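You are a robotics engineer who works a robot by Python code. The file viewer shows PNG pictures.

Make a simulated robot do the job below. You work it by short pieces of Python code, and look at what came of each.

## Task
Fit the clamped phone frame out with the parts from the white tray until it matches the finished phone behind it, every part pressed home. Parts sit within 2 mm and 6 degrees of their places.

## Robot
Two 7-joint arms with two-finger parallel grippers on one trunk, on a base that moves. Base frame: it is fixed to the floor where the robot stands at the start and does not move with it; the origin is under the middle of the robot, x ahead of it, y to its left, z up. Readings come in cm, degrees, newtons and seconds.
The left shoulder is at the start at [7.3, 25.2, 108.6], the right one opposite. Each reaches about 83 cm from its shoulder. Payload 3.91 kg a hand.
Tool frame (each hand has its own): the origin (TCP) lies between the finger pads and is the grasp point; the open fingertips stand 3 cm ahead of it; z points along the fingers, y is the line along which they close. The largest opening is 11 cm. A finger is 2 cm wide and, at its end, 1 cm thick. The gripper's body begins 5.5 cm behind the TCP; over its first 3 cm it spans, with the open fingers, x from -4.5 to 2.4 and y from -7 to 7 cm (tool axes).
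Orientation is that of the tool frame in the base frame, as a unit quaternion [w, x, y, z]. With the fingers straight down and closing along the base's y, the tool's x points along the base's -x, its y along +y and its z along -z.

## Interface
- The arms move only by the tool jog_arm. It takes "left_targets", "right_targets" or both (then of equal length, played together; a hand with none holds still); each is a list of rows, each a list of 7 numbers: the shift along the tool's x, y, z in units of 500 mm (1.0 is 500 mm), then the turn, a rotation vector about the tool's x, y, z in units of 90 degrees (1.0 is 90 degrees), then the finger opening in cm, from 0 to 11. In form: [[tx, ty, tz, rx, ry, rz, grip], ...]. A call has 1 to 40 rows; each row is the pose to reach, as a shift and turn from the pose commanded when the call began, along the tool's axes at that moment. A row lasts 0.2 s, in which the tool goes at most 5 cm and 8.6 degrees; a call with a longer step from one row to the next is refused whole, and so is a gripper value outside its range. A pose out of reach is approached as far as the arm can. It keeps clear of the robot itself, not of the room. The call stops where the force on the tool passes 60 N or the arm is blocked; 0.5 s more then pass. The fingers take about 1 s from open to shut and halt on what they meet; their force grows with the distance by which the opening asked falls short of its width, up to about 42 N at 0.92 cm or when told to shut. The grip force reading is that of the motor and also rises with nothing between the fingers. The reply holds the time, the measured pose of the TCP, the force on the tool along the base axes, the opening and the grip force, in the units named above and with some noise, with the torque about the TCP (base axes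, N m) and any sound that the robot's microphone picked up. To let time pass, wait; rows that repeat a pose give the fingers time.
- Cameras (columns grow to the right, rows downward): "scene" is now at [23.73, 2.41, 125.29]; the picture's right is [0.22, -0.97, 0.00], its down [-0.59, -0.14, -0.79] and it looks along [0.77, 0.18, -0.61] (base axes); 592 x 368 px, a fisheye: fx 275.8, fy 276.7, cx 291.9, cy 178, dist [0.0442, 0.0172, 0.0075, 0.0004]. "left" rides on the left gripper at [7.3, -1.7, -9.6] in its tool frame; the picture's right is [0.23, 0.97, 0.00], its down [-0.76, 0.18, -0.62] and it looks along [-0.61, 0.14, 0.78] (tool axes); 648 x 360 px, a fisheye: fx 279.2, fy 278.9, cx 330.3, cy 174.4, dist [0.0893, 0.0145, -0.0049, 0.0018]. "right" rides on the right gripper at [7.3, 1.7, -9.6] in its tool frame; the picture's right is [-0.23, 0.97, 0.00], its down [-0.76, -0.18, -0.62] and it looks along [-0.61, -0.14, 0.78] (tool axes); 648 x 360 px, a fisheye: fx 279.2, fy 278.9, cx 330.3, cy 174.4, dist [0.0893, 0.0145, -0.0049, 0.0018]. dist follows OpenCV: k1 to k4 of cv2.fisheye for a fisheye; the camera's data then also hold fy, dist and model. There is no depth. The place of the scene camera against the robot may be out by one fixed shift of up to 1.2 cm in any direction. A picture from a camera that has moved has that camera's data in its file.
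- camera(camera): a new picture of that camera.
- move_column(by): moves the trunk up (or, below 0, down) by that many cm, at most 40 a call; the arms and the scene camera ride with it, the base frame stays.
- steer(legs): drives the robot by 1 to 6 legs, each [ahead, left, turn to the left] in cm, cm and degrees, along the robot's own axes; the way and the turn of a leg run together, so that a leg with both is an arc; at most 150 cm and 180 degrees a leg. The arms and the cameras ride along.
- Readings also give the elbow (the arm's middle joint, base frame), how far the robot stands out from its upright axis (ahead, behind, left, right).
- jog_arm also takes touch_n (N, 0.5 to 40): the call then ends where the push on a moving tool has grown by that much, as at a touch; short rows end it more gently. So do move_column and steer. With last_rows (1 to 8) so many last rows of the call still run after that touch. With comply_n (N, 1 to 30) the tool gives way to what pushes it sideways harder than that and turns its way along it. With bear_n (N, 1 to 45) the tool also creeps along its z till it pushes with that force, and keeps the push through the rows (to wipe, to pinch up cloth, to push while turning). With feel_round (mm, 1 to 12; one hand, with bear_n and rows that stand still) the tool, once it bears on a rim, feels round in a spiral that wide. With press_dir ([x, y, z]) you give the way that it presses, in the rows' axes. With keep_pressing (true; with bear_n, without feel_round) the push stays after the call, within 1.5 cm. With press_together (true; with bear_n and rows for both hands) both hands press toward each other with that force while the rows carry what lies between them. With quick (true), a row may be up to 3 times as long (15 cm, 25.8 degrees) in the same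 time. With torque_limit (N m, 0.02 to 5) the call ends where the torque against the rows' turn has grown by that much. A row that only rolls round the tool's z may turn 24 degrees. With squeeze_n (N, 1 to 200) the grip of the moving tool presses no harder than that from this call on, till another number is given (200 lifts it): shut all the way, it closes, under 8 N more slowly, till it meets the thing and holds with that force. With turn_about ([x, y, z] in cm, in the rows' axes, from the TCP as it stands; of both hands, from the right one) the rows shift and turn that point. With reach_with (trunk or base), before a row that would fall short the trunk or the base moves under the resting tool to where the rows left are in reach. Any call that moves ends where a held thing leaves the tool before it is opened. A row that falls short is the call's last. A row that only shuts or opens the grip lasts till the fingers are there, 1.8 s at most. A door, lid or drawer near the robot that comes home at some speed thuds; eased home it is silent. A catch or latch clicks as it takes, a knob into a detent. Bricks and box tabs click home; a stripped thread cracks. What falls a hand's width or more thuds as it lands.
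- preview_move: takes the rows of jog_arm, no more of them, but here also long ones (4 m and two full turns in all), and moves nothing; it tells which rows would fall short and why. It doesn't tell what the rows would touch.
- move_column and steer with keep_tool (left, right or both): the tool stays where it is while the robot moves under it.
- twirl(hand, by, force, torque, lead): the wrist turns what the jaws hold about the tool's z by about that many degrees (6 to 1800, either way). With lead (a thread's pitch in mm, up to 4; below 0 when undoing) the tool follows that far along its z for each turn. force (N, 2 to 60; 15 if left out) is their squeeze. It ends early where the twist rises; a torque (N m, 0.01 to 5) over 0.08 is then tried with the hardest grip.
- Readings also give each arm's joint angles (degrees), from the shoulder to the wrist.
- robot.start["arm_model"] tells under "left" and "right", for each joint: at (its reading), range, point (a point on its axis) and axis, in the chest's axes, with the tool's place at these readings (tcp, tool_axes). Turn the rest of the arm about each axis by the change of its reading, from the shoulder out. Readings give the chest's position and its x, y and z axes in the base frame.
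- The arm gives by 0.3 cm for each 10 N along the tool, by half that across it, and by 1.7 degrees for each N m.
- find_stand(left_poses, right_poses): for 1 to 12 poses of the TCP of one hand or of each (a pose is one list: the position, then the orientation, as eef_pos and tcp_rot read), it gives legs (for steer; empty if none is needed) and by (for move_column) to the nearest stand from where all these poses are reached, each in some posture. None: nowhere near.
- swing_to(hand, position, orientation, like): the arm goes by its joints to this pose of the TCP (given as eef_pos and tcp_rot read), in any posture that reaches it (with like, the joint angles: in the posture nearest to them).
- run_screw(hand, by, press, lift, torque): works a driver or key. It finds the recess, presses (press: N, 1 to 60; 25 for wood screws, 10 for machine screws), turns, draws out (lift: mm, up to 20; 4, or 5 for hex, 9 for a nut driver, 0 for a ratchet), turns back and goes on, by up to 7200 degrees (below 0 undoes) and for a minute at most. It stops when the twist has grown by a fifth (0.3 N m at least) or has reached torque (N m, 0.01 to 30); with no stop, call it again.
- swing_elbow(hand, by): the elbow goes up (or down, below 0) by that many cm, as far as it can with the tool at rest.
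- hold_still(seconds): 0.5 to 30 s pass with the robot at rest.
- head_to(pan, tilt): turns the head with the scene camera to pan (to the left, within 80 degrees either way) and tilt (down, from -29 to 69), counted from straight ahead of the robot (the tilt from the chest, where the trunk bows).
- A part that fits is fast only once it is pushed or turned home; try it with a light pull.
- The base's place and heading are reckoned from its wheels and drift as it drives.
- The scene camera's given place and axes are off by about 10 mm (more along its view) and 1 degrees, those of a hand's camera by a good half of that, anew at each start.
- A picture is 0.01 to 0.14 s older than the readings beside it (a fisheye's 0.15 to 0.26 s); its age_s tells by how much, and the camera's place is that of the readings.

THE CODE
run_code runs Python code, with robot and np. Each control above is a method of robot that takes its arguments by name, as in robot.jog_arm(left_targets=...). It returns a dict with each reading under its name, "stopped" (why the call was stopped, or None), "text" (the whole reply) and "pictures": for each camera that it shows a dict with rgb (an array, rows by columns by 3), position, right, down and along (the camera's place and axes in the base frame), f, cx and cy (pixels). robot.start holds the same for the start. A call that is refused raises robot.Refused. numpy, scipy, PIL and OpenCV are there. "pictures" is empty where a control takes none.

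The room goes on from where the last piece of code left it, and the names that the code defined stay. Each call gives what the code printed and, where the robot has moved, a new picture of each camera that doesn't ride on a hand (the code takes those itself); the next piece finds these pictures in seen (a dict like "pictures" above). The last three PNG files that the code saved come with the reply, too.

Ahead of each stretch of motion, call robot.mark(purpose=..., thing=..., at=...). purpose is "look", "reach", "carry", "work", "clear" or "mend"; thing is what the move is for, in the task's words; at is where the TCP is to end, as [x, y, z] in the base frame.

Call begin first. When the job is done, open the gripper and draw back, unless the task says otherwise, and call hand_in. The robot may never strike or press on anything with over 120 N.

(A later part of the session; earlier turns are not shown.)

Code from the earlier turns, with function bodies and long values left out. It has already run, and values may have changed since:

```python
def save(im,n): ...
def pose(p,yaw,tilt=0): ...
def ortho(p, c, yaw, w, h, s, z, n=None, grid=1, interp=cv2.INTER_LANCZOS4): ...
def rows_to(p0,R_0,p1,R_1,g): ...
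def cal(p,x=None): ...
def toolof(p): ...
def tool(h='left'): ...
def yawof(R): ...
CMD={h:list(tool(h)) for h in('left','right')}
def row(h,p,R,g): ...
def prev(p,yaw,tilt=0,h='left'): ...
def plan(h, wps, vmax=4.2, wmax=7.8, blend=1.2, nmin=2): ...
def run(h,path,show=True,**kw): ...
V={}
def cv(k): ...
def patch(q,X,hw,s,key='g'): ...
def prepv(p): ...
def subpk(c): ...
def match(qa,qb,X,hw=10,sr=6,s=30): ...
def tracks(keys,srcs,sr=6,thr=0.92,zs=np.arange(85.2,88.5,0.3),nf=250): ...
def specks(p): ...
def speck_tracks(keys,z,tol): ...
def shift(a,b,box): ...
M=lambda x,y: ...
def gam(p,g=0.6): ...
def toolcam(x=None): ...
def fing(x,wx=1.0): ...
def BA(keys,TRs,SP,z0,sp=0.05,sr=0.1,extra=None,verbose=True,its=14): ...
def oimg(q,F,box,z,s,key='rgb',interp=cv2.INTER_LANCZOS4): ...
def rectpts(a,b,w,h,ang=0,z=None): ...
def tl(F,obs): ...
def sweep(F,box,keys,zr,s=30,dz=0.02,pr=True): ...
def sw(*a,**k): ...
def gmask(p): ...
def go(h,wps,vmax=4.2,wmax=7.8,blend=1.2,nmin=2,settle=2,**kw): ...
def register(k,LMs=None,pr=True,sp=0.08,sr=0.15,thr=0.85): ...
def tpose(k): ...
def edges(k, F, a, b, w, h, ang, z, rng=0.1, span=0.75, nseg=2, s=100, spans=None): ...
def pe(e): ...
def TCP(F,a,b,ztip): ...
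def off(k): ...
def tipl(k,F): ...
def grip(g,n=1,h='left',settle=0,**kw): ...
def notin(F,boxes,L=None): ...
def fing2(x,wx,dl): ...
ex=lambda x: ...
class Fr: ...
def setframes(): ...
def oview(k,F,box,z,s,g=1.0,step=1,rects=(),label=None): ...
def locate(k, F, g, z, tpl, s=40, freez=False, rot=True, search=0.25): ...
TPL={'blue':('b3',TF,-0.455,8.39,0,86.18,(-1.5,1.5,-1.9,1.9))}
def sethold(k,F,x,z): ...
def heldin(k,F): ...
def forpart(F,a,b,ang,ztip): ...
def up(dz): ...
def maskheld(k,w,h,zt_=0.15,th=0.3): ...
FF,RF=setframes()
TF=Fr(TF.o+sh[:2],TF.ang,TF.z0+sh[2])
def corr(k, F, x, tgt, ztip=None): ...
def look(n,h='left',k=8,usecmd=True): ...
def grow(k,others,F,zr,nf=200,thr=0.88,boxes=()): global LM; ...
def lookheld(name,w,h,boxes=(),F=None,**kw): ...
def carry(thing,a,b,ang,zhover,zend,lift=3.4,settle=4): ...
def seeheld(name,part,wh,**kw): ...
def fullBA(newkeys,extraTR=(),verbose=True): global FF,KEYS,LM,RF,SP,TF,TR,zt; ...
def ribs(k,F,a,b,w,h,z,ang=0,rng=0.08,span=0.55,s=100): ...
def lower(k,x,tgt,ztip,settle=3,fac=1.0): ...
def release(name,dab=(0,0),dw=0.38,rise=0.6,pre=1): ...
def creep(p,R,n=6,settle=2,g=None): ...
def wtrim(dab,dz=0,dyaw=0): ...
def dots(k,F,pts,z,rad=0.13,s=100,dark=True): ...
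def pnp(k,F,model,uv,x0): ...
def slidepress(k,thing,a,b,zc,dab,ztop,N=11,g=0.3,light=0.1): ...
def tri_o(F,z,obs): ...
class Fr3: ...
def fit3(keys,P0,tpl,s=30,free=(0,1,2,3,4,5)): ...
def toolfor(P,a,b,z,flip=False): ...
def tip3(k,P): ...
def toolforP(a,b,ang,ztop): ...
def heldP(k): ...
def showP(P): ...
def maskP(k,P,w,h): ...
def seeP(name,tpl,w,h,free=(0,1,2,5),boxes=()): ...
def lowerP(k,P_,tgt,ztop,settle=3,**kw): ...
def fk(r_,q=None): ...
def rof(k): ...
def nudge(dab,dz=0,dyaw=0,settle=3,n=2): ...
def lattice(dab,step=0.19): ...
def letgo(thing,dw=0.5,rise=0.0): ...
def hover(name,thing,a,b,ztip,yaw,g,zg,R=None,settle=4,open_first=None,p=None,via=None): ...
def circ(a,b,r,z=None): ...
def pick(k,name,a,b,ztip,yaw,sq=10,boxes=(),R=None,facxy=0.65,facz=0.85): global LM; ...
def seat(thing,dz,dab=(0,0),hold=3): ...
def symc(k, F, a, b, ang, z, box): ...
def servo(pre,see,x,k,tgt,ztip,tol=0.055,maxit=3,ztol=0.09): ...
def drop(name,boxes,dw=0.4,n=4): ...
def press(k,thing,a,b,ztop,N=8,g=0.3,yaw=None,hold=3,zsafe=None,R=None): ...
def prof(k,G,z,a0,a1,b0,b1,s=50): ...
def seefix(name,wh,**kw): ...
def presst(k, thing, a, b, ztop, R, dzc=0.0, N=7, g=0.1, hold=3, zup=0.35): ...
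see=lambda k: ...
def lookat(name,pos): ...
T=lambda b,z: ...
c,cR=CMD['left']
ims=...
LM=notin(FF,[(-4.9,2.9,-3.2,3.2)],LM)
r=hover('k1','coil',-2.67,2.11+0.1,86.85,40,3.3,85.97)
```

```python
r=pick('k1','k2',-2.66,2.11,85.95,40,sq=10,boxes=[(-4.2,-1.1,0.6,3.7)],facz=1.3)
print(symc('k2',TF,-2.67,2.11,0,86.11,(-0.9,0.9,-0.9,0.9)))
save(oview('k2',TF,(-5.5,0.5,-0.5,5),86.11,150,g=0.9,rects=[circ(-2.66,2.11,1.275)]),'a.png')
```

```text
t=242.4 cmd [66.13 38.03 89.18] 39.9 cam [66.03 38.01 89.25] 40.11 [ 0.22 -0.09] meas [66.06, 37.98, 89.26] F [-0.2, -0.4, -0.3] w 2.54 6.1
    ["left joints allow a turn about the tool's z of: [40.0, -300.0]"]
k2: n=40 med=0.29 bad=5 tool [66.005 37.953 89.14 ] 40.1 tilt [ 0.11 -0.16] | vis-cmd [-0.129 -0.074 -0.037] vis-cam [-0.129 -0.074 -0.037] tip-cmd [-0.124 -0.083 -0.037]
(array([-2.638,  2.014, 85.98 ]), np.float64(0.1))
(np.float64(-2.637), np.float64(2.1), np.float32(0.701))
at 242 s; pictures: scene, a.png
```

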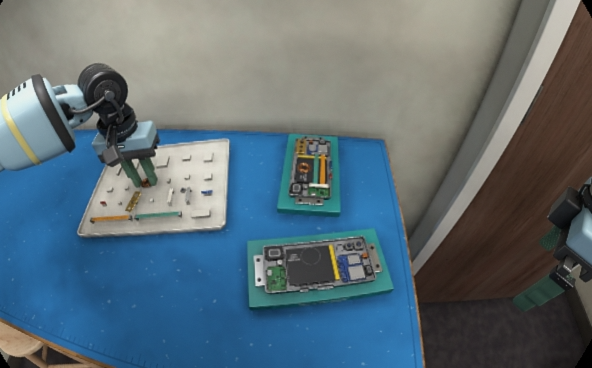

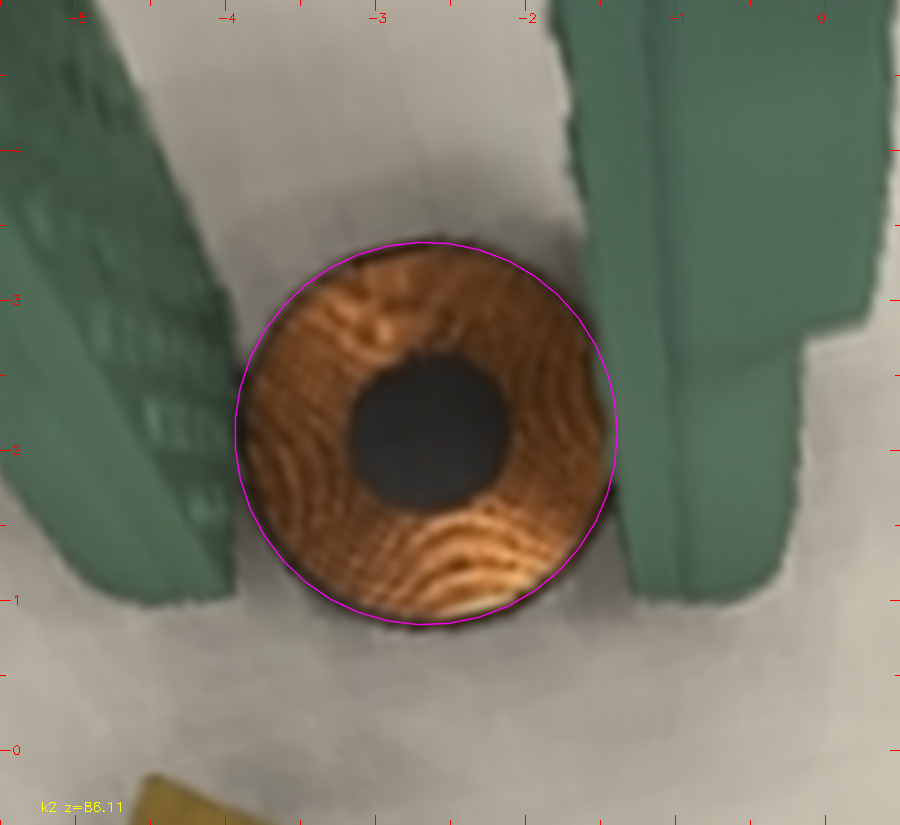

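```python
sethold('k2',TF,(-2.638,2.11,0),86.11)
TPL['coil']=('k2',TF,-2.638,2.11,0,86.11,(-0.85,0.85,-0.85,0.85))
r=carry('coil',-0.99,1.42+0.04,0,87.72,87.45)
x=seeheld('k3','coil',(2.7,2.7),rot=False)
save(oview('k3',FF,(-5,3,-2,4.5),87.36,130,g=0.8,rects=[circ(-0.98,1.42,1.45),circ(x[0],x[1],1.28,x[3])]),'a.png')
```

```text
in hand [-0.096 -0.     2.869] -90.1
t=245.7 cmd [70.23  2.   90.92] 38.9 cam [70.16  1.97 90.91] 39.22 [-0.1  -0.01] meas [70.14, 1.89, 91.05] F [0.9, -0.6, 0.5] w 2.54 6.5
    ["left joints allow a turn about the tool's z of: [90.0, -250.0]"]
[118.7, 14.5, -89.0, 102.9, -90.7, 91.1, -78.6]
k3: n=76 med=0.24 bad=5 tool [70.221  1.972 90.912] 39.22 tilt [-0.16  0.03] | vis-cmd [-0.008 -0.027 -0.008] vis-cam [-0.008 -0.027 -0.008] tip-cmd [-0.016 -0.025 -0.008]
tips (array([-0.981,  1.336, 87.712]), np.float64(0.42)) expected [-0.981  1.432 87.843] 0.32 seen [-0.982  1.435  0.316 87.843] 0.9
at 246 s; pictures: scene, a.png
```

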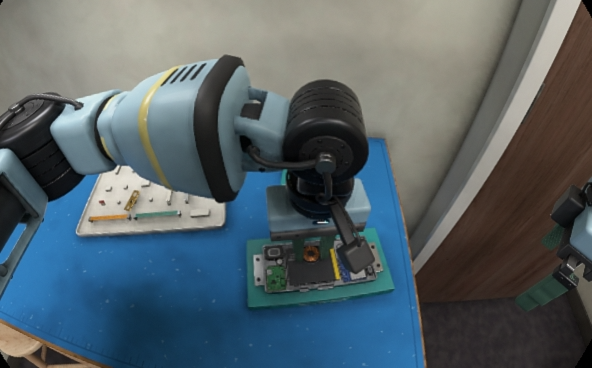

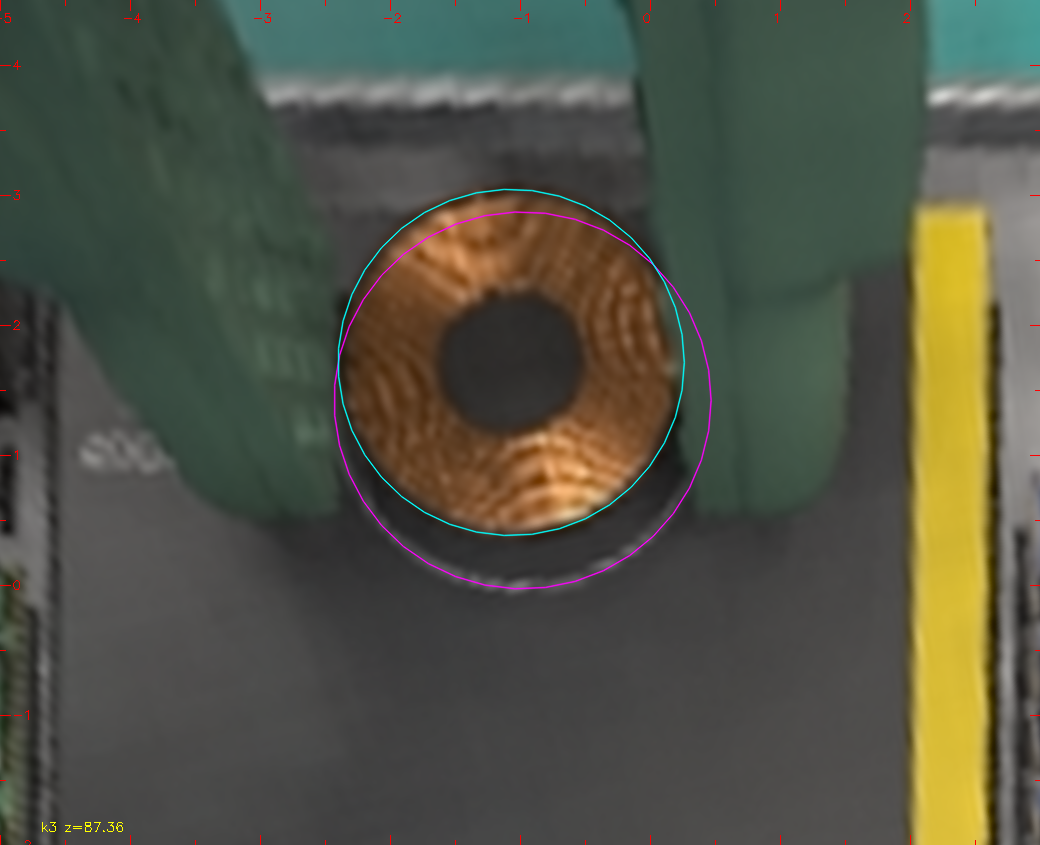

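```python
see=lambda k:seeheld(k,'coil',(2.7,2.7),rot=False)
x,k=servo('k4',see,x,'k3',(-1.0,1.42,x[2]),87.48,tol=0.09,ztol=0.12)
print(x,k)
```

```text
lattice (0, 0) gives [0. 0.] wanted [-0.018 -0.015]
t=247.0 cmd [70.23  2.   90.69] 38.9 cam [70.13  1.99 90.7 ] 39.17 [-0.1  -0.02] meas [70.1, 2.07, 90.76] F [-0.1, 0.0, 0.5] w 2.54 6.3
    ["left joints allow a turn about the tool's z of: [90.0, -250.0]"]
k40: n=77 med=0.25 bad=8 tool [70.213  1.961 90.672] 39.21 tilt [-0.13  0.07] | vis-cmd [-0.016 -0.039 -0.016] vis-cam [-0.016 -0.039 -0.016] tip-cmd [-0.023 -0.035 -0.016]
tips (array([-0.977,  1.325, 87.472]), np.float64(0.41)) expected [-0.977  1.42  87.602] 0.31 seen [-0.978  1.423  0.305 87.602] 0.9
[-0.978  1.423  0.305 87.602] k40
at 247 s; pictures: scene
```

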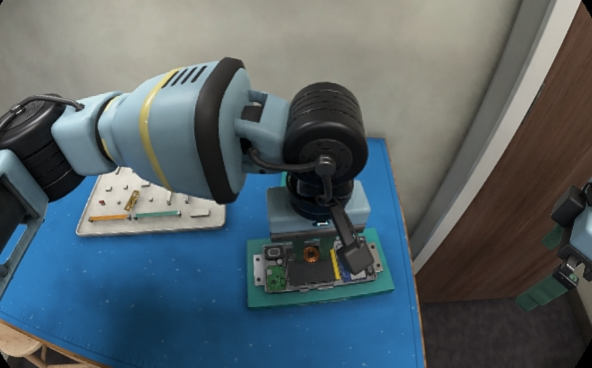

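```python
r=drop('k5',[(-2.6,0.6,-0.2,3.0)])
print(locate('k5',FF,(-0.98,1.42,0),87.42,TPL['coil'],rot=False))
save(oview('k5',FF,(-5,3,-2,4.5),87.36,130,g=0.8,rects=[circ(-0.98,1.42,1.45),circ(-0.98,1.42,1.28,87.42)]),'a.png')
```

```text
t=248.2 cmd [70.23  2.   90.69] 38.9 cam [70.13  2.03 90.64] 38.67 [-0.1  -0.01] meas [70.15, 2.1, 90.76] F [0.1, 0.1, 0.5] w 2.95 0.1
    ["left joints allow a turn about the tool's z of: [90.0, -250.0]"]
k5: n=68 med=0.32 bad=4 tool [70.257  1.993 90.681] 38.73 tilt [-0.11  0.09] | vis-cmd [ 0.028 -0.006 -0.007] vis-cam [ 0.028 -0.006 -0.007] tip-cmd [ 0.022 -0.001 -0.007]
(array([-0.976,  1.381, 87.481]), np.float64(-0.08))
(array([-0.977,  1.42 ,  0.   , 87.42 ]), np.float32(0.741))
at 248 s; pictures: scene, a.png
```

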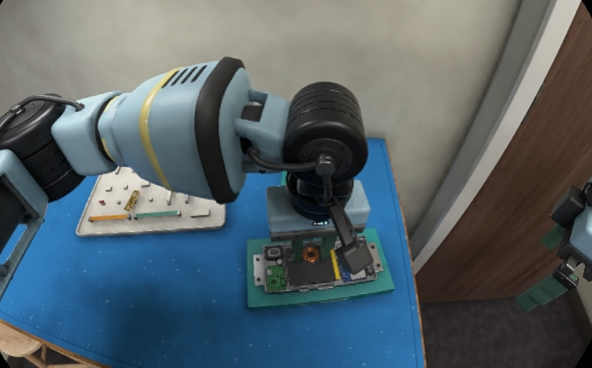

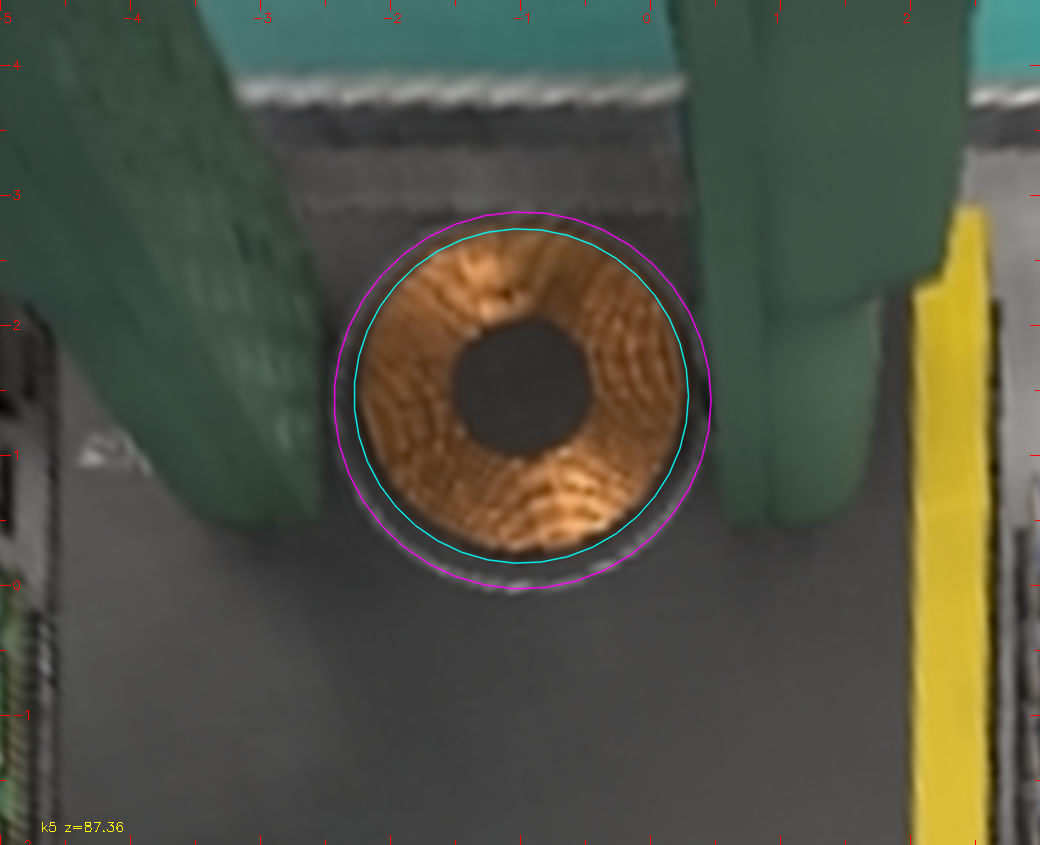

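```python
c,cR=CMD['left'];d,_=off('k5');robot.mark(purpose='work',thing='coil',at=TCP(FF,-0.98,1.42,87.45).round(1).tolist())
T=lambda z:TCP(FF,-0.98,1.42,z)-d
W=[(T(87.7),2.95),(T(87.85),2.95),(T(87.88),0.6),(T(87.88),0.6),(T(87.8),0.6)]+[(T(z),0.6) for z in(87.65,87.45,87.28,87.12,87.12,87.12,87.12)]
r=run('left',[(p,cR,g) for p,g in W],squeeze_n=200);print(r.get('left_mean force'),r['left_moment'])
```

```text
t=251.0 cmd [70.26  2.03 90.33] 38.9 cam [70.13  2.01 90.66] 38.67 [-0.07  0.1 ] meas [70.15, 2.09, 90.78] F [-1.9, 2.7, 10.0] w 0.65 0.0
    ["left joints allow a turn about the tool's z of: [90.0, -250.0]"]
[-2.26, 2.45, 9.33] [0.04, 0.06, -0.01]
at 251 s; pictures: scene
```

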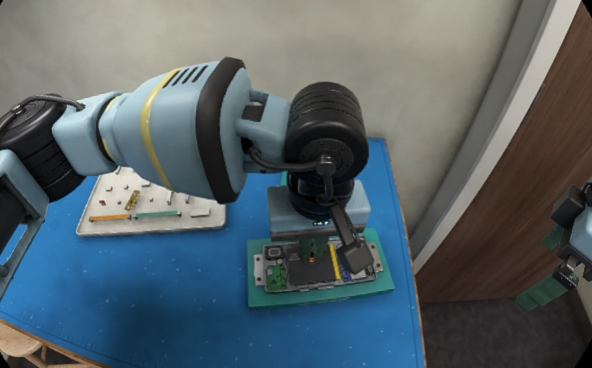

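```python
r=seat('coil',-0.4,dab=(-0.08,0),hold=8);print(r['left_moment'])
ims=[]
for k in('o1','k1','k2','c1','C1'):
    ims.append(oview(k,TF,(-14,7.5,-8,-5),86.35,70,g=0.9))
save(np.vstack(ims),'a.png')
ims=[oview(k,RF,(-6.5,4.5,-3.6,0.6),87.45,130,g=0.9) for k in('ref1','ref2')]
save(np.vstack(ims),'b.png')
```

```text
t=253.5 cmd [70.21  2.09 89.93] 38.9 cam [70.14  2.03 90.72] 38.65 [0.19 0.03] meas [70.14, 2.09, 90.76] F [-1.3, 0.5, 16.8] w 0.65 0.1
    ["left joints allow a turn about the tool's z of: [90.0, -250.0]"]
mean force [-1.74, 1.31, 17.26]
[0.08, 0.07, 0.0]
at 254 s; pictures: scene, a.png, b.png
```

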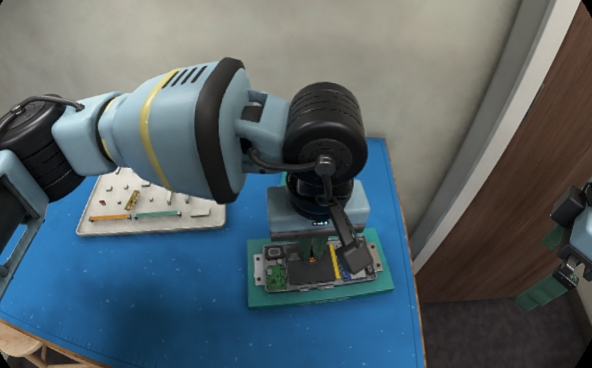

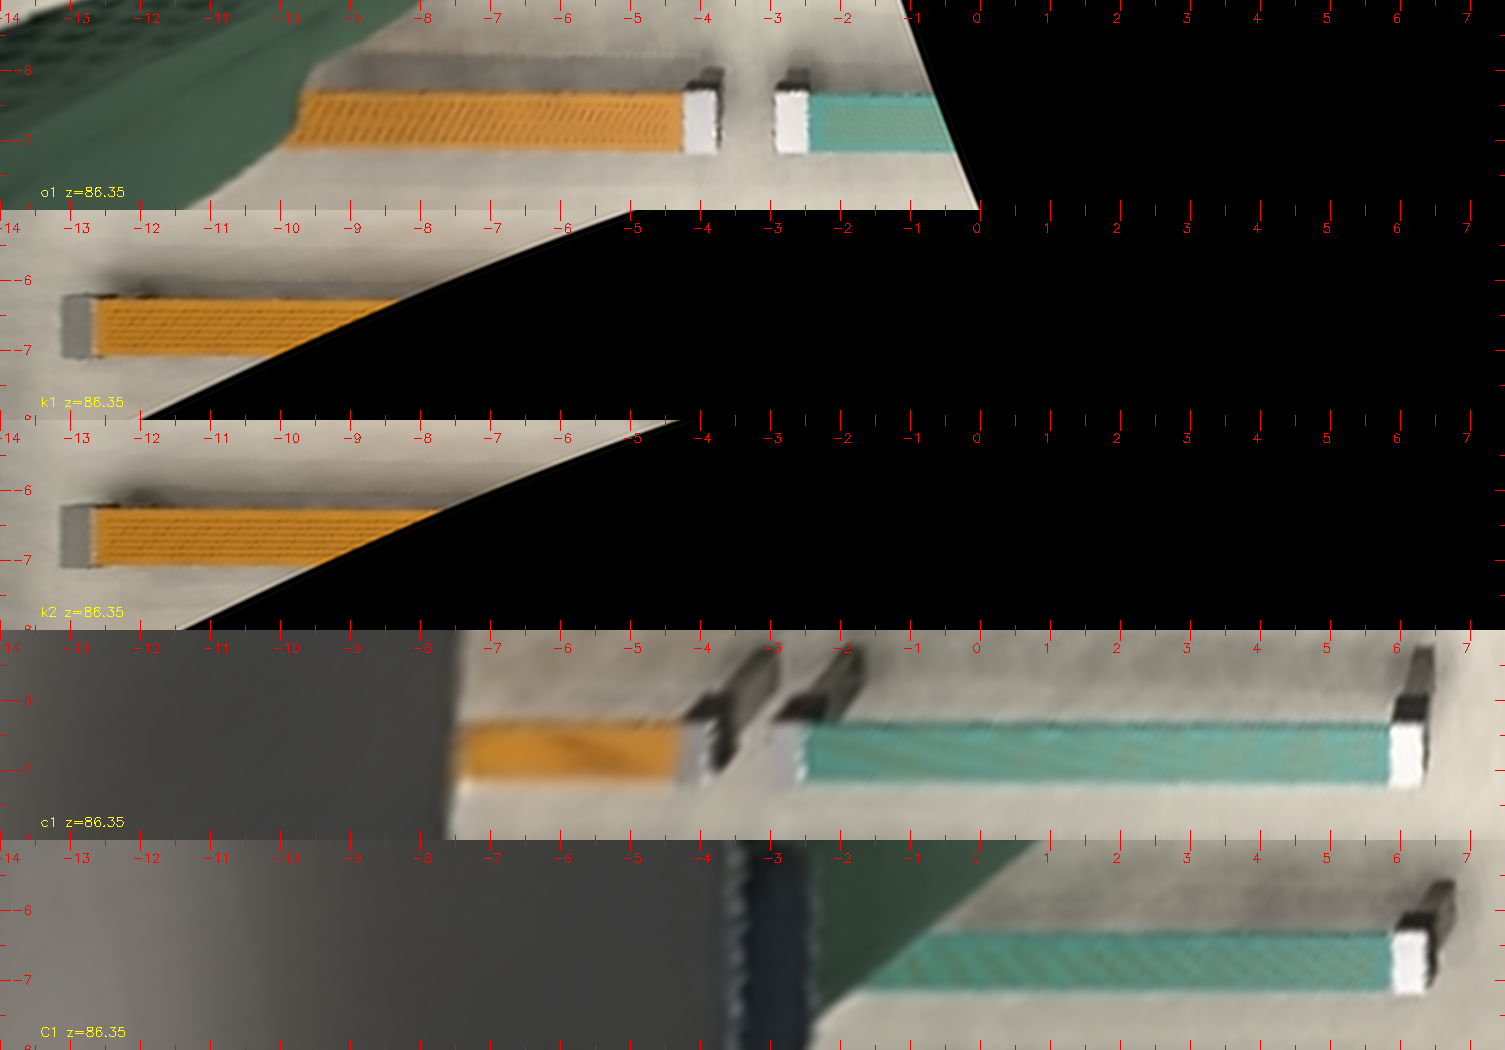

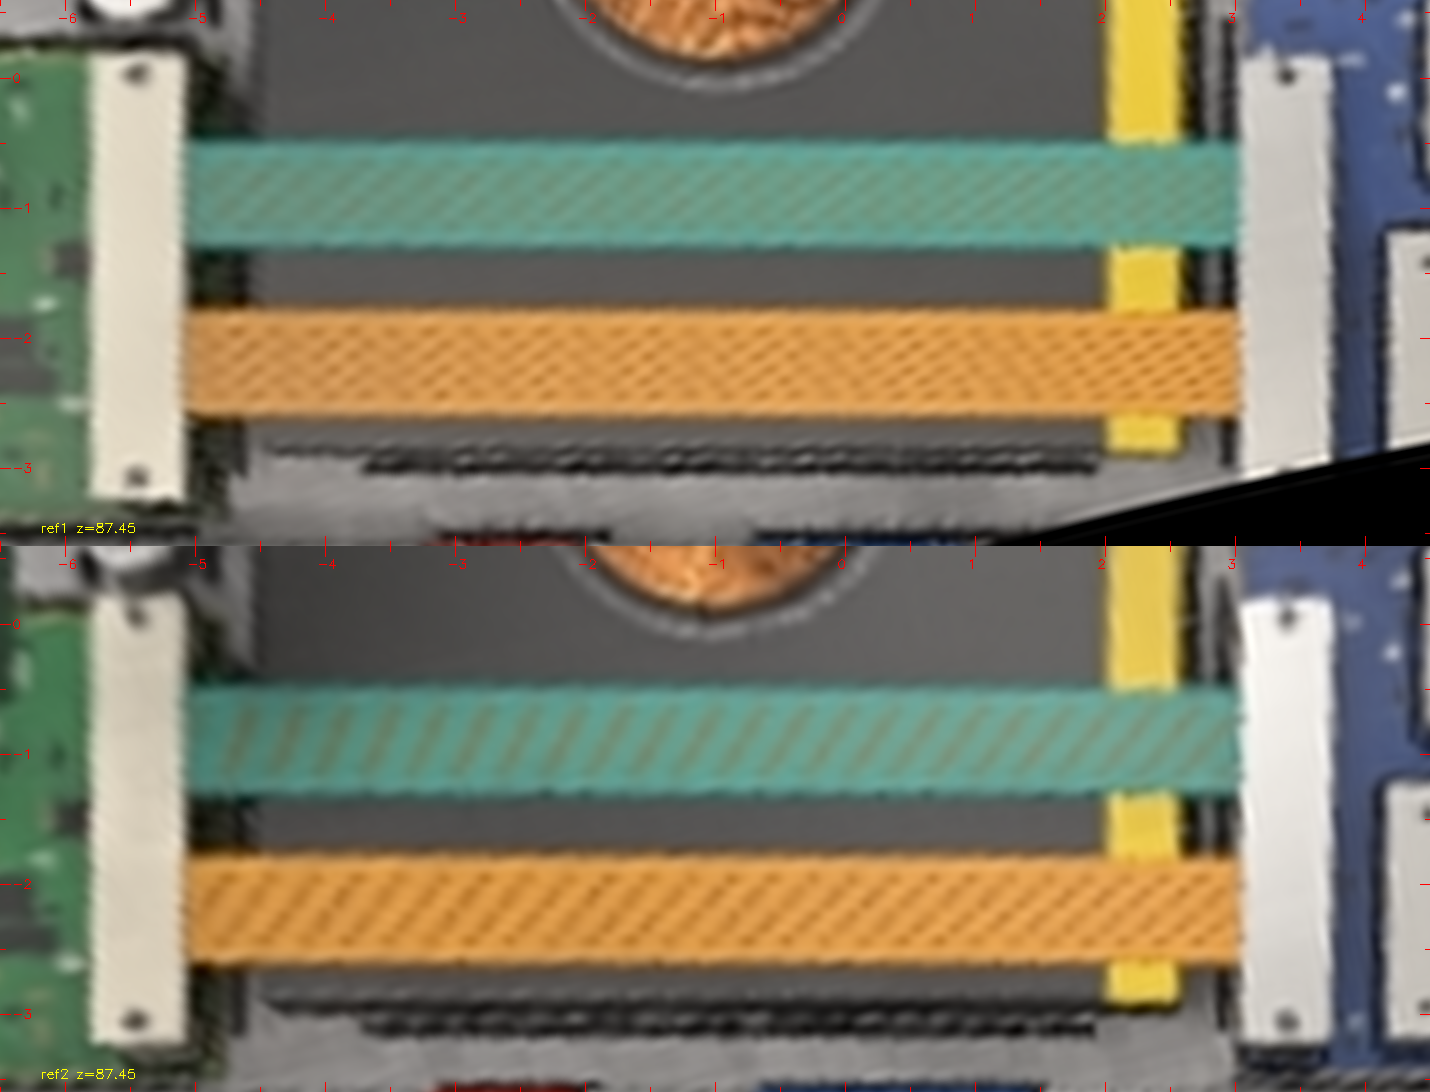

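```python
SK={'tealB':(3.37,-0.912,0.64,1.06),'orgB':(3.37,-2.218,0.64,1.06),'tealG':(-5.43,-0.92,0.64,1.06),'orgG':(-5.43,-2.2,0.64,1.06),'fB1':(3.38,-0.035,0.64,0.5),'fB2':(3.37,-3.11,0.64,0.5),'fG1':(-5.43,0,0.64,0.5),'fG2':(-5.43,-3.1,0.64,0.5)}
for n,(a,b,w,h) in SK.items():
    res=[]
    for k in('t7','t8','t13','k3','k40','k5','p5','m10'):
        try:
            e=ribs(k,FF,a,b,w,h,87.12,rng=0.09)
            res.append(np.r_[(e[0]+e[1])/2,(e[2]+e[3])/2,e[1]-e[0],e[3]-e[2]])
        except Exception as ex: res.append(np.full(4,np.nan))
    res=np.array(res);print(n,np.nanmedian(res,0).round(3),'a',res[:,0].round(2),'b',res[:,1].round(2))
R_=[(a,b,w,h,0) for a,b,w,h in SK.values()]
save(np.hstack([oview('k5',FF,(-6.5,-4,-4,1),87.12,170,g=0.7,rects=R_),oview('p5',FF,(-6.5,-4,-4,1),87.12,170,g=0.7,rects=R_),oview('k5',FF,(2,4.5,-4,1),87.12,170,g=0.7,rects=R_),oview('t13',FF,(2,4.5,-4,1),87.12,170,g=0.7,rects=R_)]),'a.png')
```

```text
tealB [ 3.386 -0.9    0.645  1.055] a [3.39 3.39 3.39 3.38 3.39 3.38 3.38 3.38] b [-0.9 -0.9 -0.9 -0.9 -0.9 -0.9 -0.9 -0.9]
orgB [ 3.388 -2.202  0.649  1.043] a [3.39 3.39 3.39 3.38 3.39 3.39 3.39 3.38] b [-2.2 -2.2 -2.2 -2.2 -2.2 -2.2  nan -2.2]
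tealG [-5.398 -0.899  0.653  1.06 ] a [-5.39 -5.4  -5.39 -5.4  -5.4  -5.4  -5.4  -5.4 ] b [-0.9  -0.9  -0.9  -0.9  -0.9  -0.9  -0.91 -0.9 ]
orgG [-5.413 -2.199  0.65   1.049] a [-5.41 -5.41 -5.41 -5.42 -5.41 -5.41 -5.42 -5.42] b [-2.2 -2.2 -2.2 -2.2 -2.2 -2.2 -2.2 -2.2]
fB1 [ 3.388 -0.024  0.642  0.464] a [ nan  nan 3.39 3.39 3.38 3.39 3.38 3.39] b [-0.02 -0.02 -0.08 -0.08 -0.01 -0.01 -0.01 -0.08]
fB2 [ 3.387 -3.098  0.643  0.442] a [3.39 3.39 3.39 3.38 3.39 3.39  nan 3.38] b [-3.1 -3.1 -3.1 -3.1 -3.1 -3.1  nan -3.1]
fG1 [-5.387  0.033  0.659  0.533] a [  nan   nan -5.37 -5.38 -5.38 -5.39 -5.4  -5.39] b [ nan  nan  nan 0.04 0.02 0.03 0.04  nan]
fG2 [-5.423 -3.106  0.648  0.458] a [-5.41 -5.42 -5.42 -5.42 -5.42 -5.43 -5.43 -5.43] b [-3.11 -3.11 -3.11   nan   nan   nan -3.11 -3.11]
at 254 s; pictures: a.png
```

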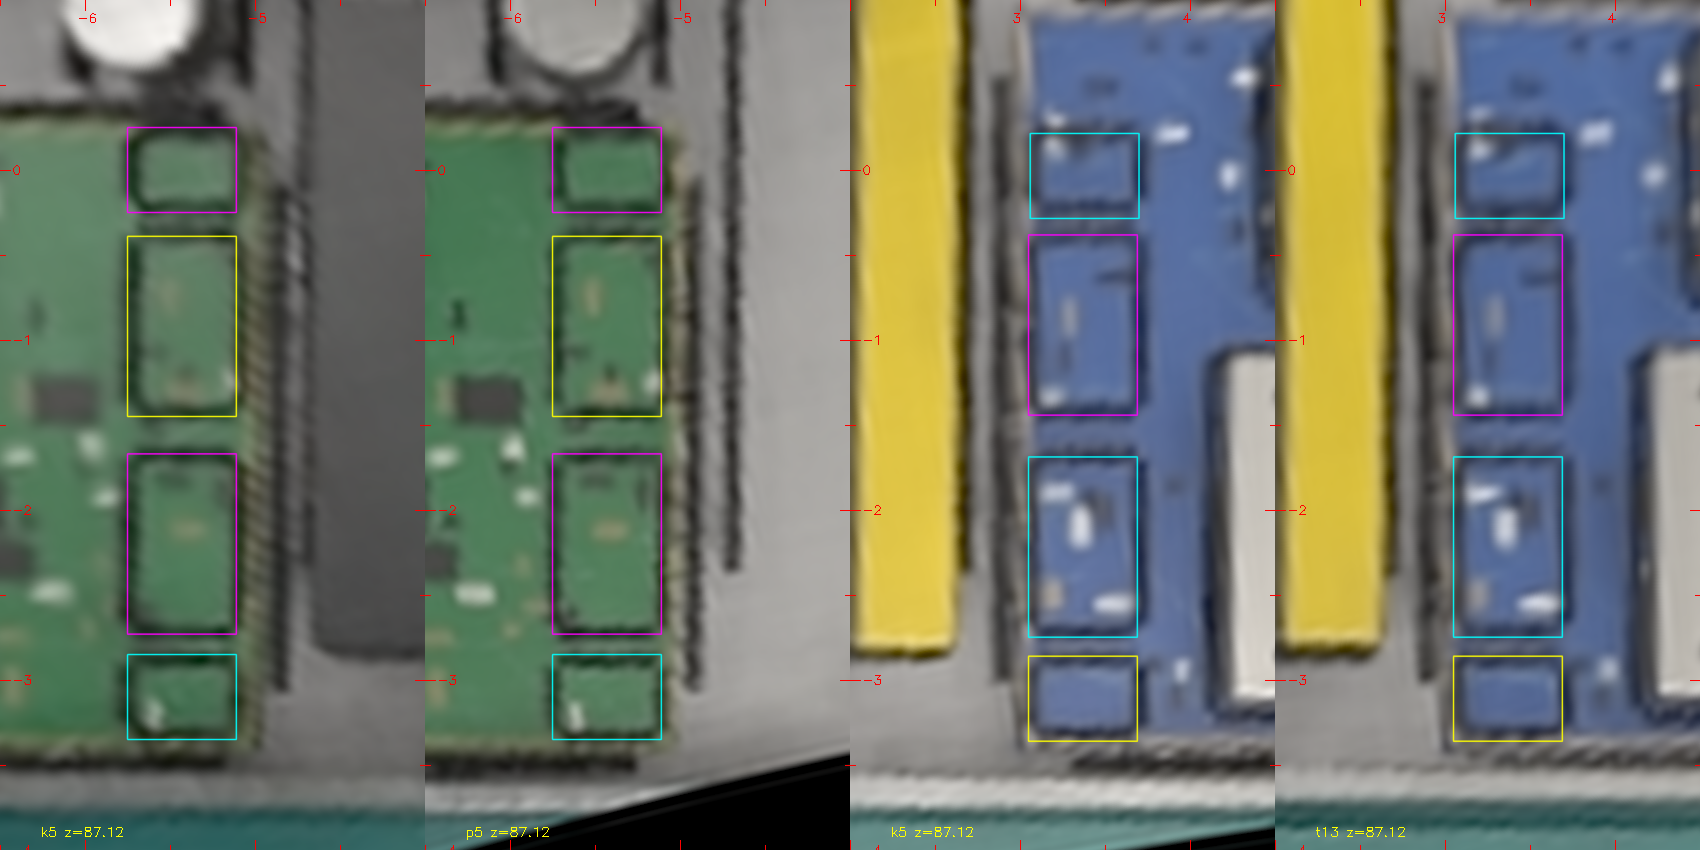

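```python
c,cR=CMD['left'];CMD['left'][0]=c.copy()
r=hover('f1','teal flex',1.72,-6.68+0.12,87.1,130,1.6,86.25)
save(oview('f1',TF,(-4,8,-9,-4),86.38,120,g=0.9,rects=[(1.72,-6.68,9.3,0.9,0)]),'a.png');save(V['f1']['rgb'],'b.png')
print(sw(TF,(4.5,6.6,-7.3,-6.1),['f1','c1','C1','tr1','e1'],(86.1,86.7),dz=0.02))
```

```text
t=257.4 cmd [62.24 29.09 90.26] 130.0 cam [62.11 28.99 90.12] 130.15 [-0.03 -0.14] meas [62.12, 29.17, 90.19] F [0.0, 0.6, -0.2] w 1.5 0.1
    ["left joints allow a turn about the tool's z of: [150.0, -190.0]"]
[116.7, 55.8, -87.9, 109.9, -91.5, 90.2, -22.0]
f1: n=20 med=0.37 bad=3 tool [62.186 29.01  90.213] 130.02 tilt [-0.07  0.05] | vis-cmd [-0.058 -0.085 -0.048] vis-cam [-0.058 -0.085 -0.048] tip-cmd [-0.062 -0.082 -0.048]
(array([ 1.743, -6.66 , 87.052]), np.float64(90.02))
{'f1/c1': (86.38, 0.82), 'f1/C1': (86.28, 0.8), 'f1/tr1': (86.4, 0.45), 'f1/e1': (86.3, 0.64), 'c1/C1': (86.3, 0.69), 'c1/tr1': (86.4, 0.4), 'c1/e1': (86.34, 0.41), 'C1/tr1': (86.1, 0.37), 'C1/e1': (86.48, 0.73), 'tr1/e1': (86.24, 0.59)}
at 257 s; pictures: scene, a.png, b.png
```

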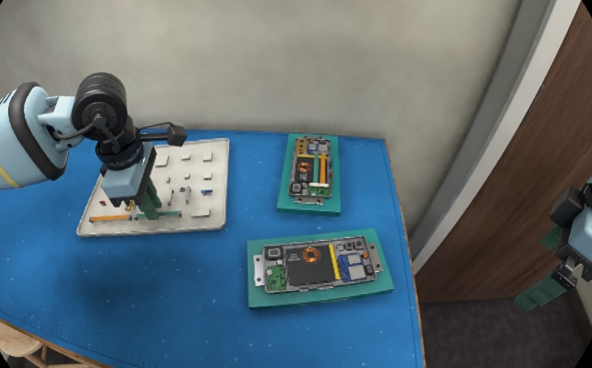

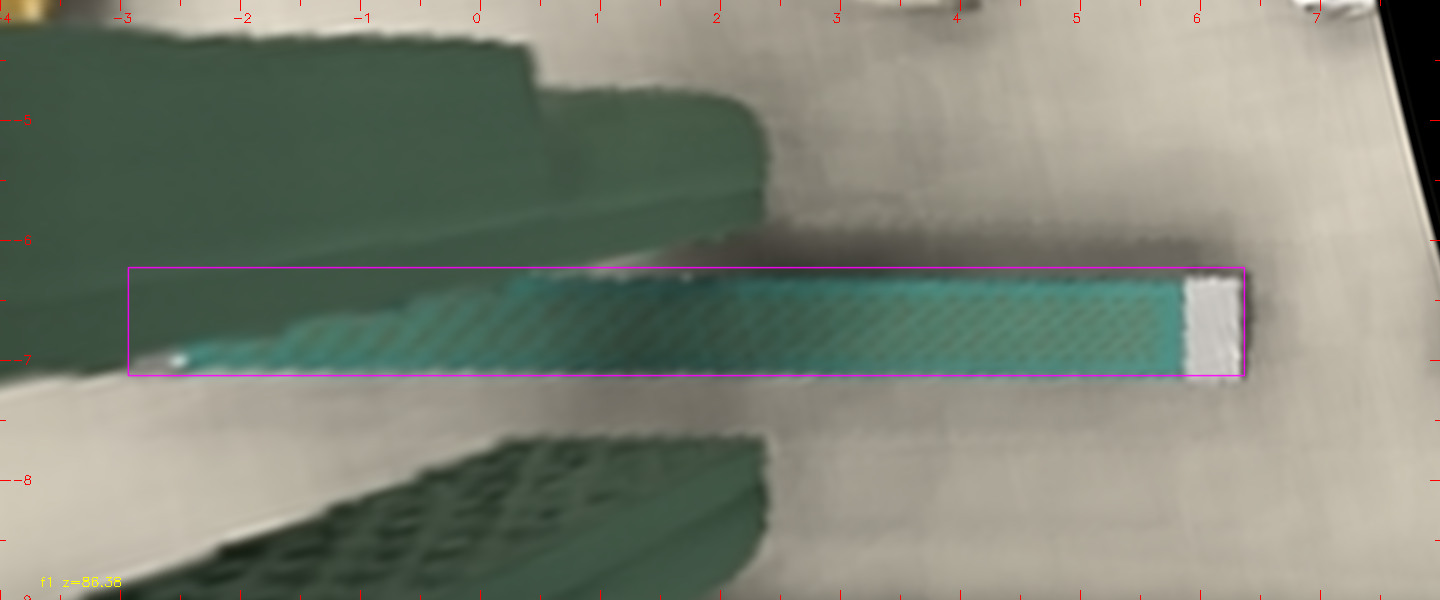

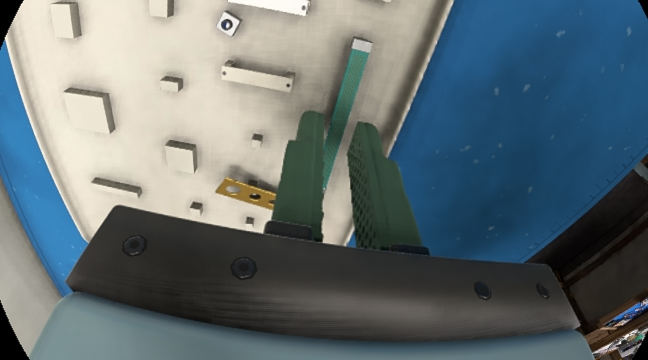

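```python
r=pick('f1','f2',1.71,-6.73,86.21,130,sq=8,boxes=[(-3.2,6.8,-7.6,-5.6)],facz=1.3)
save(oview('f2',TF,(-4,8,-9,-4),86.36,120,g=0.9,rects=[(1.71,-6.73,9.3,0.9,0)]),'a.png')
pe(edges('f2',TF,6.12,-6.73,0.5,0.88,0,86.36,rng=0.12))
pe(edges('f2',TF,4.2,-6.73,3.0,0.8,0,86.36,rng=0.12,span=1.0,nseg=4))
```

```text
t=259.6 cmd [62.15 29.05 89.43] 130.0 cam [61.98 29.01 89.19] 130.11 [-0.07 -0.19] meas [62.08, 28.97, 89.33] F [0.3, 0.3, 0.3] w 0.67 28.1
    ["left joints allow a turn about the tool's z of: [150.0, -190.0]"]
f2: n=16 med=0.60 bad=5 tool [62.109 28.969 89.3  ] 130.02 tilt [-0.05  0.03] | vis-cmd [-0.038 -0.078 -0.133] vis-cam [-0.038 -0.078 -0.133] tip-cmd [-0.041 -0.076 -0.133]
(array([ 1.727, -6.745, 86.139]), np.float64(90.02))
L: +0.010(21) +0.001(20)  R: -0.037(42) -0.050(37)  B: +0.011(11) +0.011(16)  T: -0.037(31) -0.031(30)
L: +0.112(2) +0.120(1) -0.075(1) +0.084(1)  R: +0.100(4) +0.100(5) +0.100(5) +0.100(4)  B: +0.027(5) +0.031(7) +0.024(9) +0.028(9)  T: -0.023(7) -0.031(8) -0.043(6) -0.041(7)
at 260 s; pictures: scene, a.png
```

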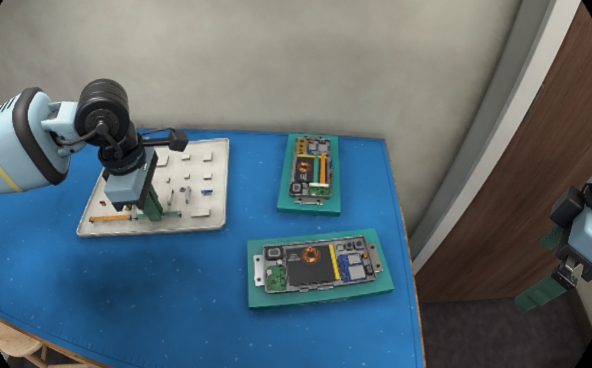

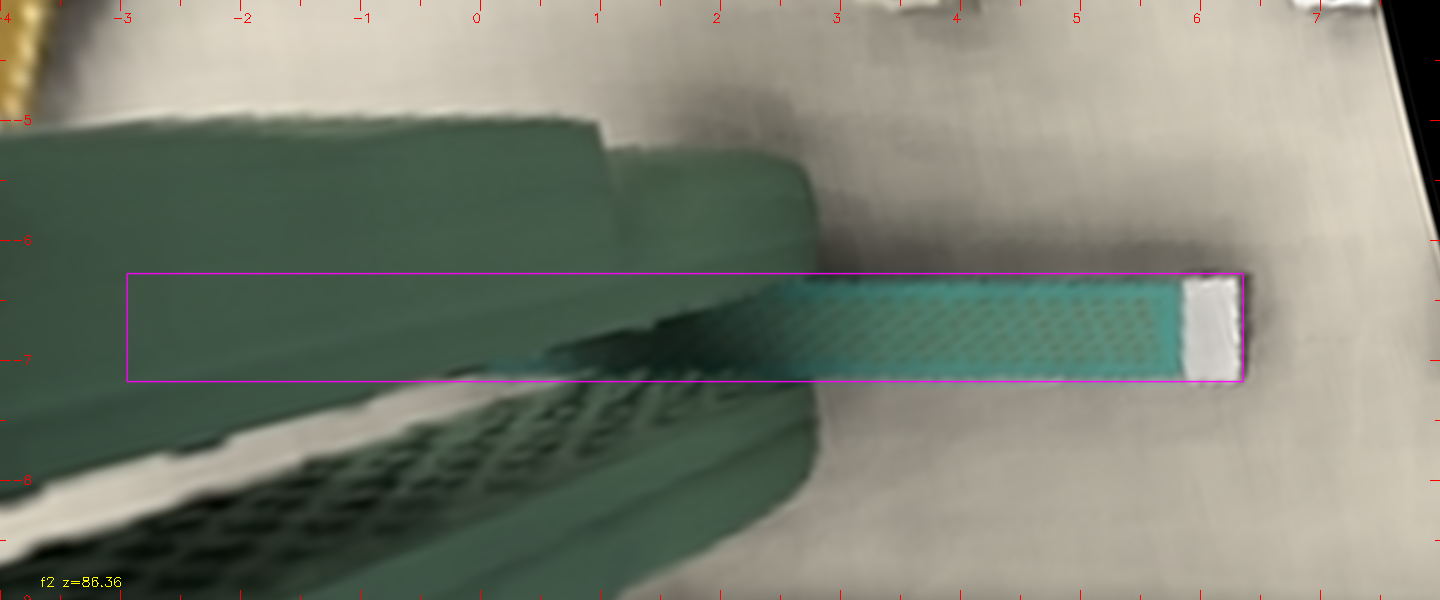

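```python
sethold('f2',TF,(1.695,-6.752,-0.05),86.36)
TPL['teal']=('f2',TF,1.695,-6.752,-0.05,86.36,(3.6,4.6,-0.4,0.4))
def seeflex(name):
    lookheld(name,9.6,1.1);hp_,ha=heldin(name,FF);t=np.radians(ha);u=np.array([np.cos(t),np.sin(t)])
    pc=hp_[:2]+4.4*u;rc=hp_[:2]+2.7*u
    print('tips',tipl(name,FF),'expected',hp_.round(3),round(ha,2),'plugs',(hp_[:2]-4.4*u).round(3),pc.round(3))
    pe(edges(name,FF,*pc,0.47,0.86,ha,hp_[2],rng=0.09));pe({k_:v for k_,v in edges(name,FF,*rc,2.8,0.8,ha,hp_[2],rng=0.09,span=1.0,nseg=4).items() if k_ in'BT'})
    return np.array([hp_[0],hp_[1],ha,hp_[2]])
r=carry('teal flex',-1.006,-0.90,0,87.92,87.45)
x=seeflex('f3')
save(oview('f3',FF,(-7,6,-4,2),87.12,110,g=0.8,rects=[(3.386,-0.9,0.65,1.06,0),rectpts(x[0],x[1],9.27,0.86,x[2],x[3]),(-5.398,-0.9,0.65,1.06,0)]),'a.png')
```

```text
in hand [-0.032  0.007  2.78 ] -180.07
t=262.5 cmd [68.48  0.57 91.12] 128.9 cam [68.27  0.47 91.03] 129.16 [-0.06  0.07] meas [68.18, 0.68, 91.03] F [-0.4, 0.2, 0.5] w 0.67 28.1
    ["left joints allow a turn about the tool's z of: [180.0, -150.0]"]
[118.1, 14.1, -88.6, 106.8, -91.1, 91.5, 15.8]
f3: n=79 med=0.18 bad=4 tool [68.375  0.481 91.044] 129.18 tilt [-0.01  0.02] | vis-cmd [-0.106 -0.091 -0.076] vis-cam [-0.106 -0.091 -0.076] tip-cmd [-0.106 -0.09  -0.076]
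tips (array([-0.97 , -1.032, 87.844]), np.float64(90.38)) expected [-1.003 -1.039 88.064] 0.3 plugs [-5.402 -1.063] [ 3.397 -1.016]
L: -0.002(23) -0.010(20)  R: +0.006(50) -0.005(46)  B: +0.015(36) +0.005(39)  T: +0.009(37) +0.008(38)
B: +0.001(10) -0.006(12) +0.001(9) -0.007(8)  T: +0.010(14) +0.010(18) +0.001(17) +0.006(16)
at 263 s; pictures: scene, a.png
```

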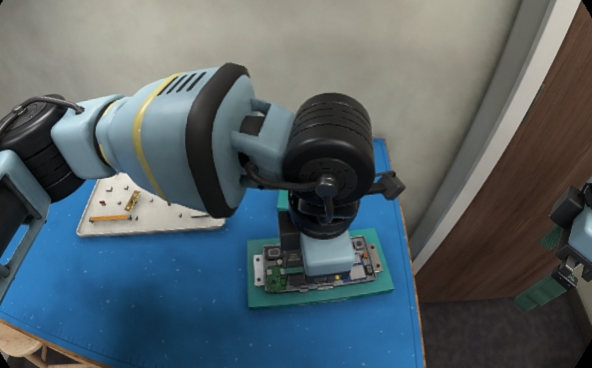

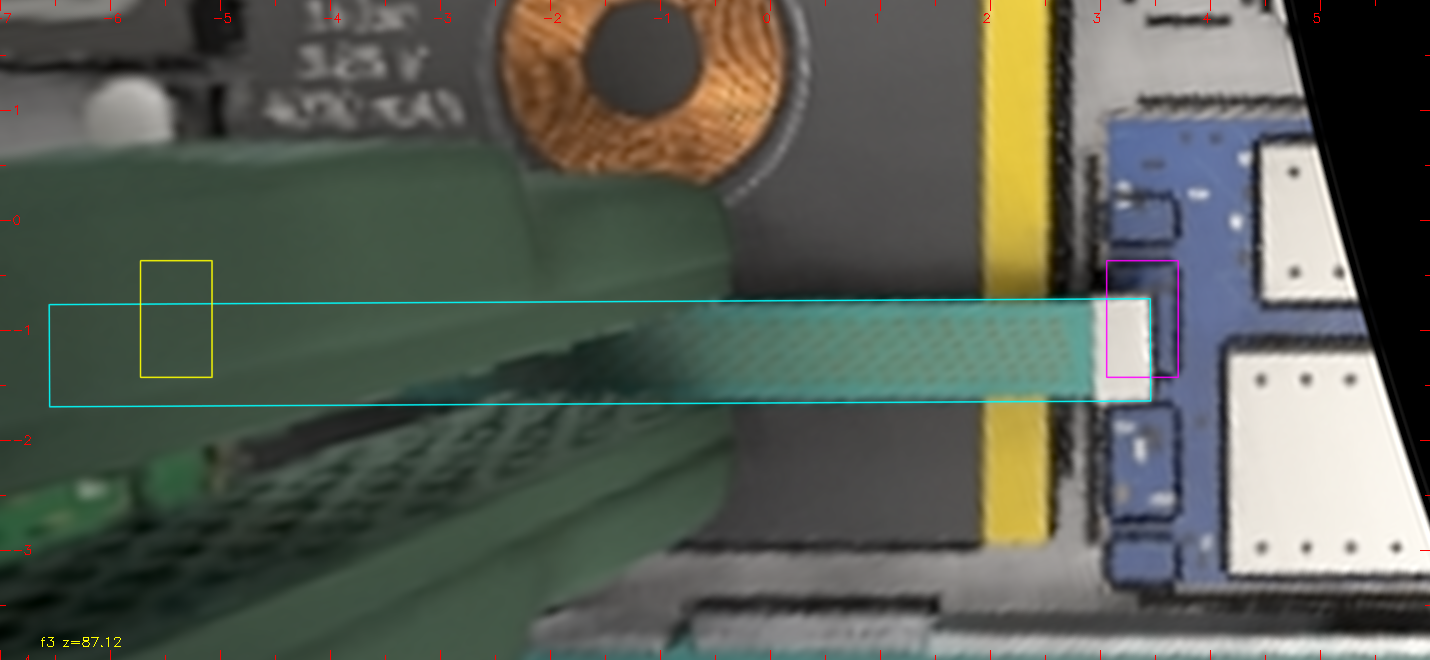

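```python
r=nudge(lattice(np.array([-1.006,-0.90])-x[:2]),87.55-87.844,-0.3,n=3)
x=seeflex('f4')
```

```text
lattice (0, -1) gives [0.017 0.101] wanted [-0.003  0.139]
t=263.8 cmd [68.56  0.62 90.83] 128.6 cam [68.3   0.61 90.75] 128.71 [0.03 0.02] meas [68.41, 0.5, 90.82] F [0.2, 0.0, 0.0] w 0.67 27.7
    ["left joints allow a turn about the tool's z of: [180.0, -160.0]"]
f4: n=82 med=0.15 bad=5 tool [68.526  0.554 90.718] 128.68 tilt [0.   0.04] | vis-cmd [-0.033 -0.062 -0.108] vis-cam [-0.033 -0.062 -0.108] tip-cmd [-0.033 -0.06  -0.108]
tips (array([-0.932, -0.867, 87.518]), np.float64(89.88)) expected [-0.964 -0.875 87.739] -0.19 plugs [-5.364 -0.86 ] [ 3.436 -0.889]
L: -0.002(22) -0.009(20)  R: +0.006(49) -0.005(44)  B: +0.012(33) +0.001(31)  T: +0.008(36) +0.011(39)
B: +0.000(10) -0.008(11) +0.004(7) -0.005(9)  T: +0.007(12) +0.009(15) -0.005(12) +0.007(16)
at 264 s; pictures: scene
```

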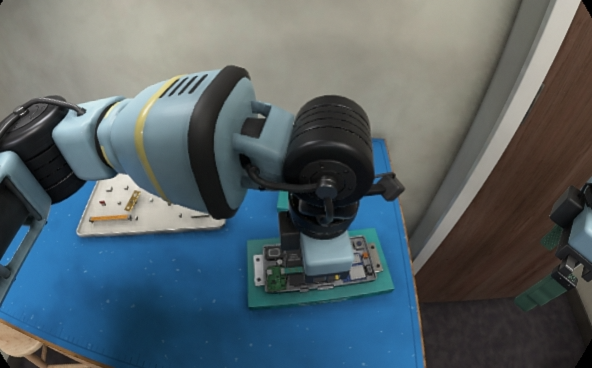

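```python
r=drop('f5',[(-6,4,-1.6,-0.2)],dw=0.5)
pe(edges('f5',FF,3.386,-0.9,0.47,0.86,0,87.45,rng=0.12));pe({k_:v for k_,v in edges('f5',FF,1.2,-0.9,3.8,0.8,0,87.45,rng=0.1,span=1.0,nseg=4).items() if k_ in'BT'})
save(oview('f5',FF,(-6,5,-3,1),87.45,130,g=0.8,rects=[rectpts(3.386,-0.9,0.65,1.06,0,87.12),rectpts(-1.006,-0.9,9.27,0.86,0,87.45)]),'a.png')
```

```text
t=265.0 cmd [68.56  0.62 90.83] 128.6 cam [68.31  0.62 90.75] 128.72 [0.03 0.02] meas [68.42, 0.5, 90.82] F [1.3, 0.7, -0.1] w 1.2 0.1
    ["left joints allow a turn about the tool's z of: [180.0, -160.0]"]
f5: n=81 med=0.15 bad=5 tool [68.529  0.557 90.722] 128.69 tilt [-0.01  0.03] | vis-cmd [-0.03  -0.058 -0.104] vis-cam [-0.03  -0.058 -0.104] tip-cmd [-0.031 -0.057 -0.104]
(array([-0.934, -0.864, 87.522]), np.float64(89.89))
L: +0.010(21) +0.001(21)  R: -0.008(49) -0.016(48)  B: +0.003(35) +0.001(34)  T: +0.009(35) +0.010(40)
B: -0.012(6) -0.011(9) -0.011(9) -0.005(7)  T: +0.006(7) +0.006(9) +0.003(9) -0.008(8)
at 265 s; pictures: scene, a.png
```

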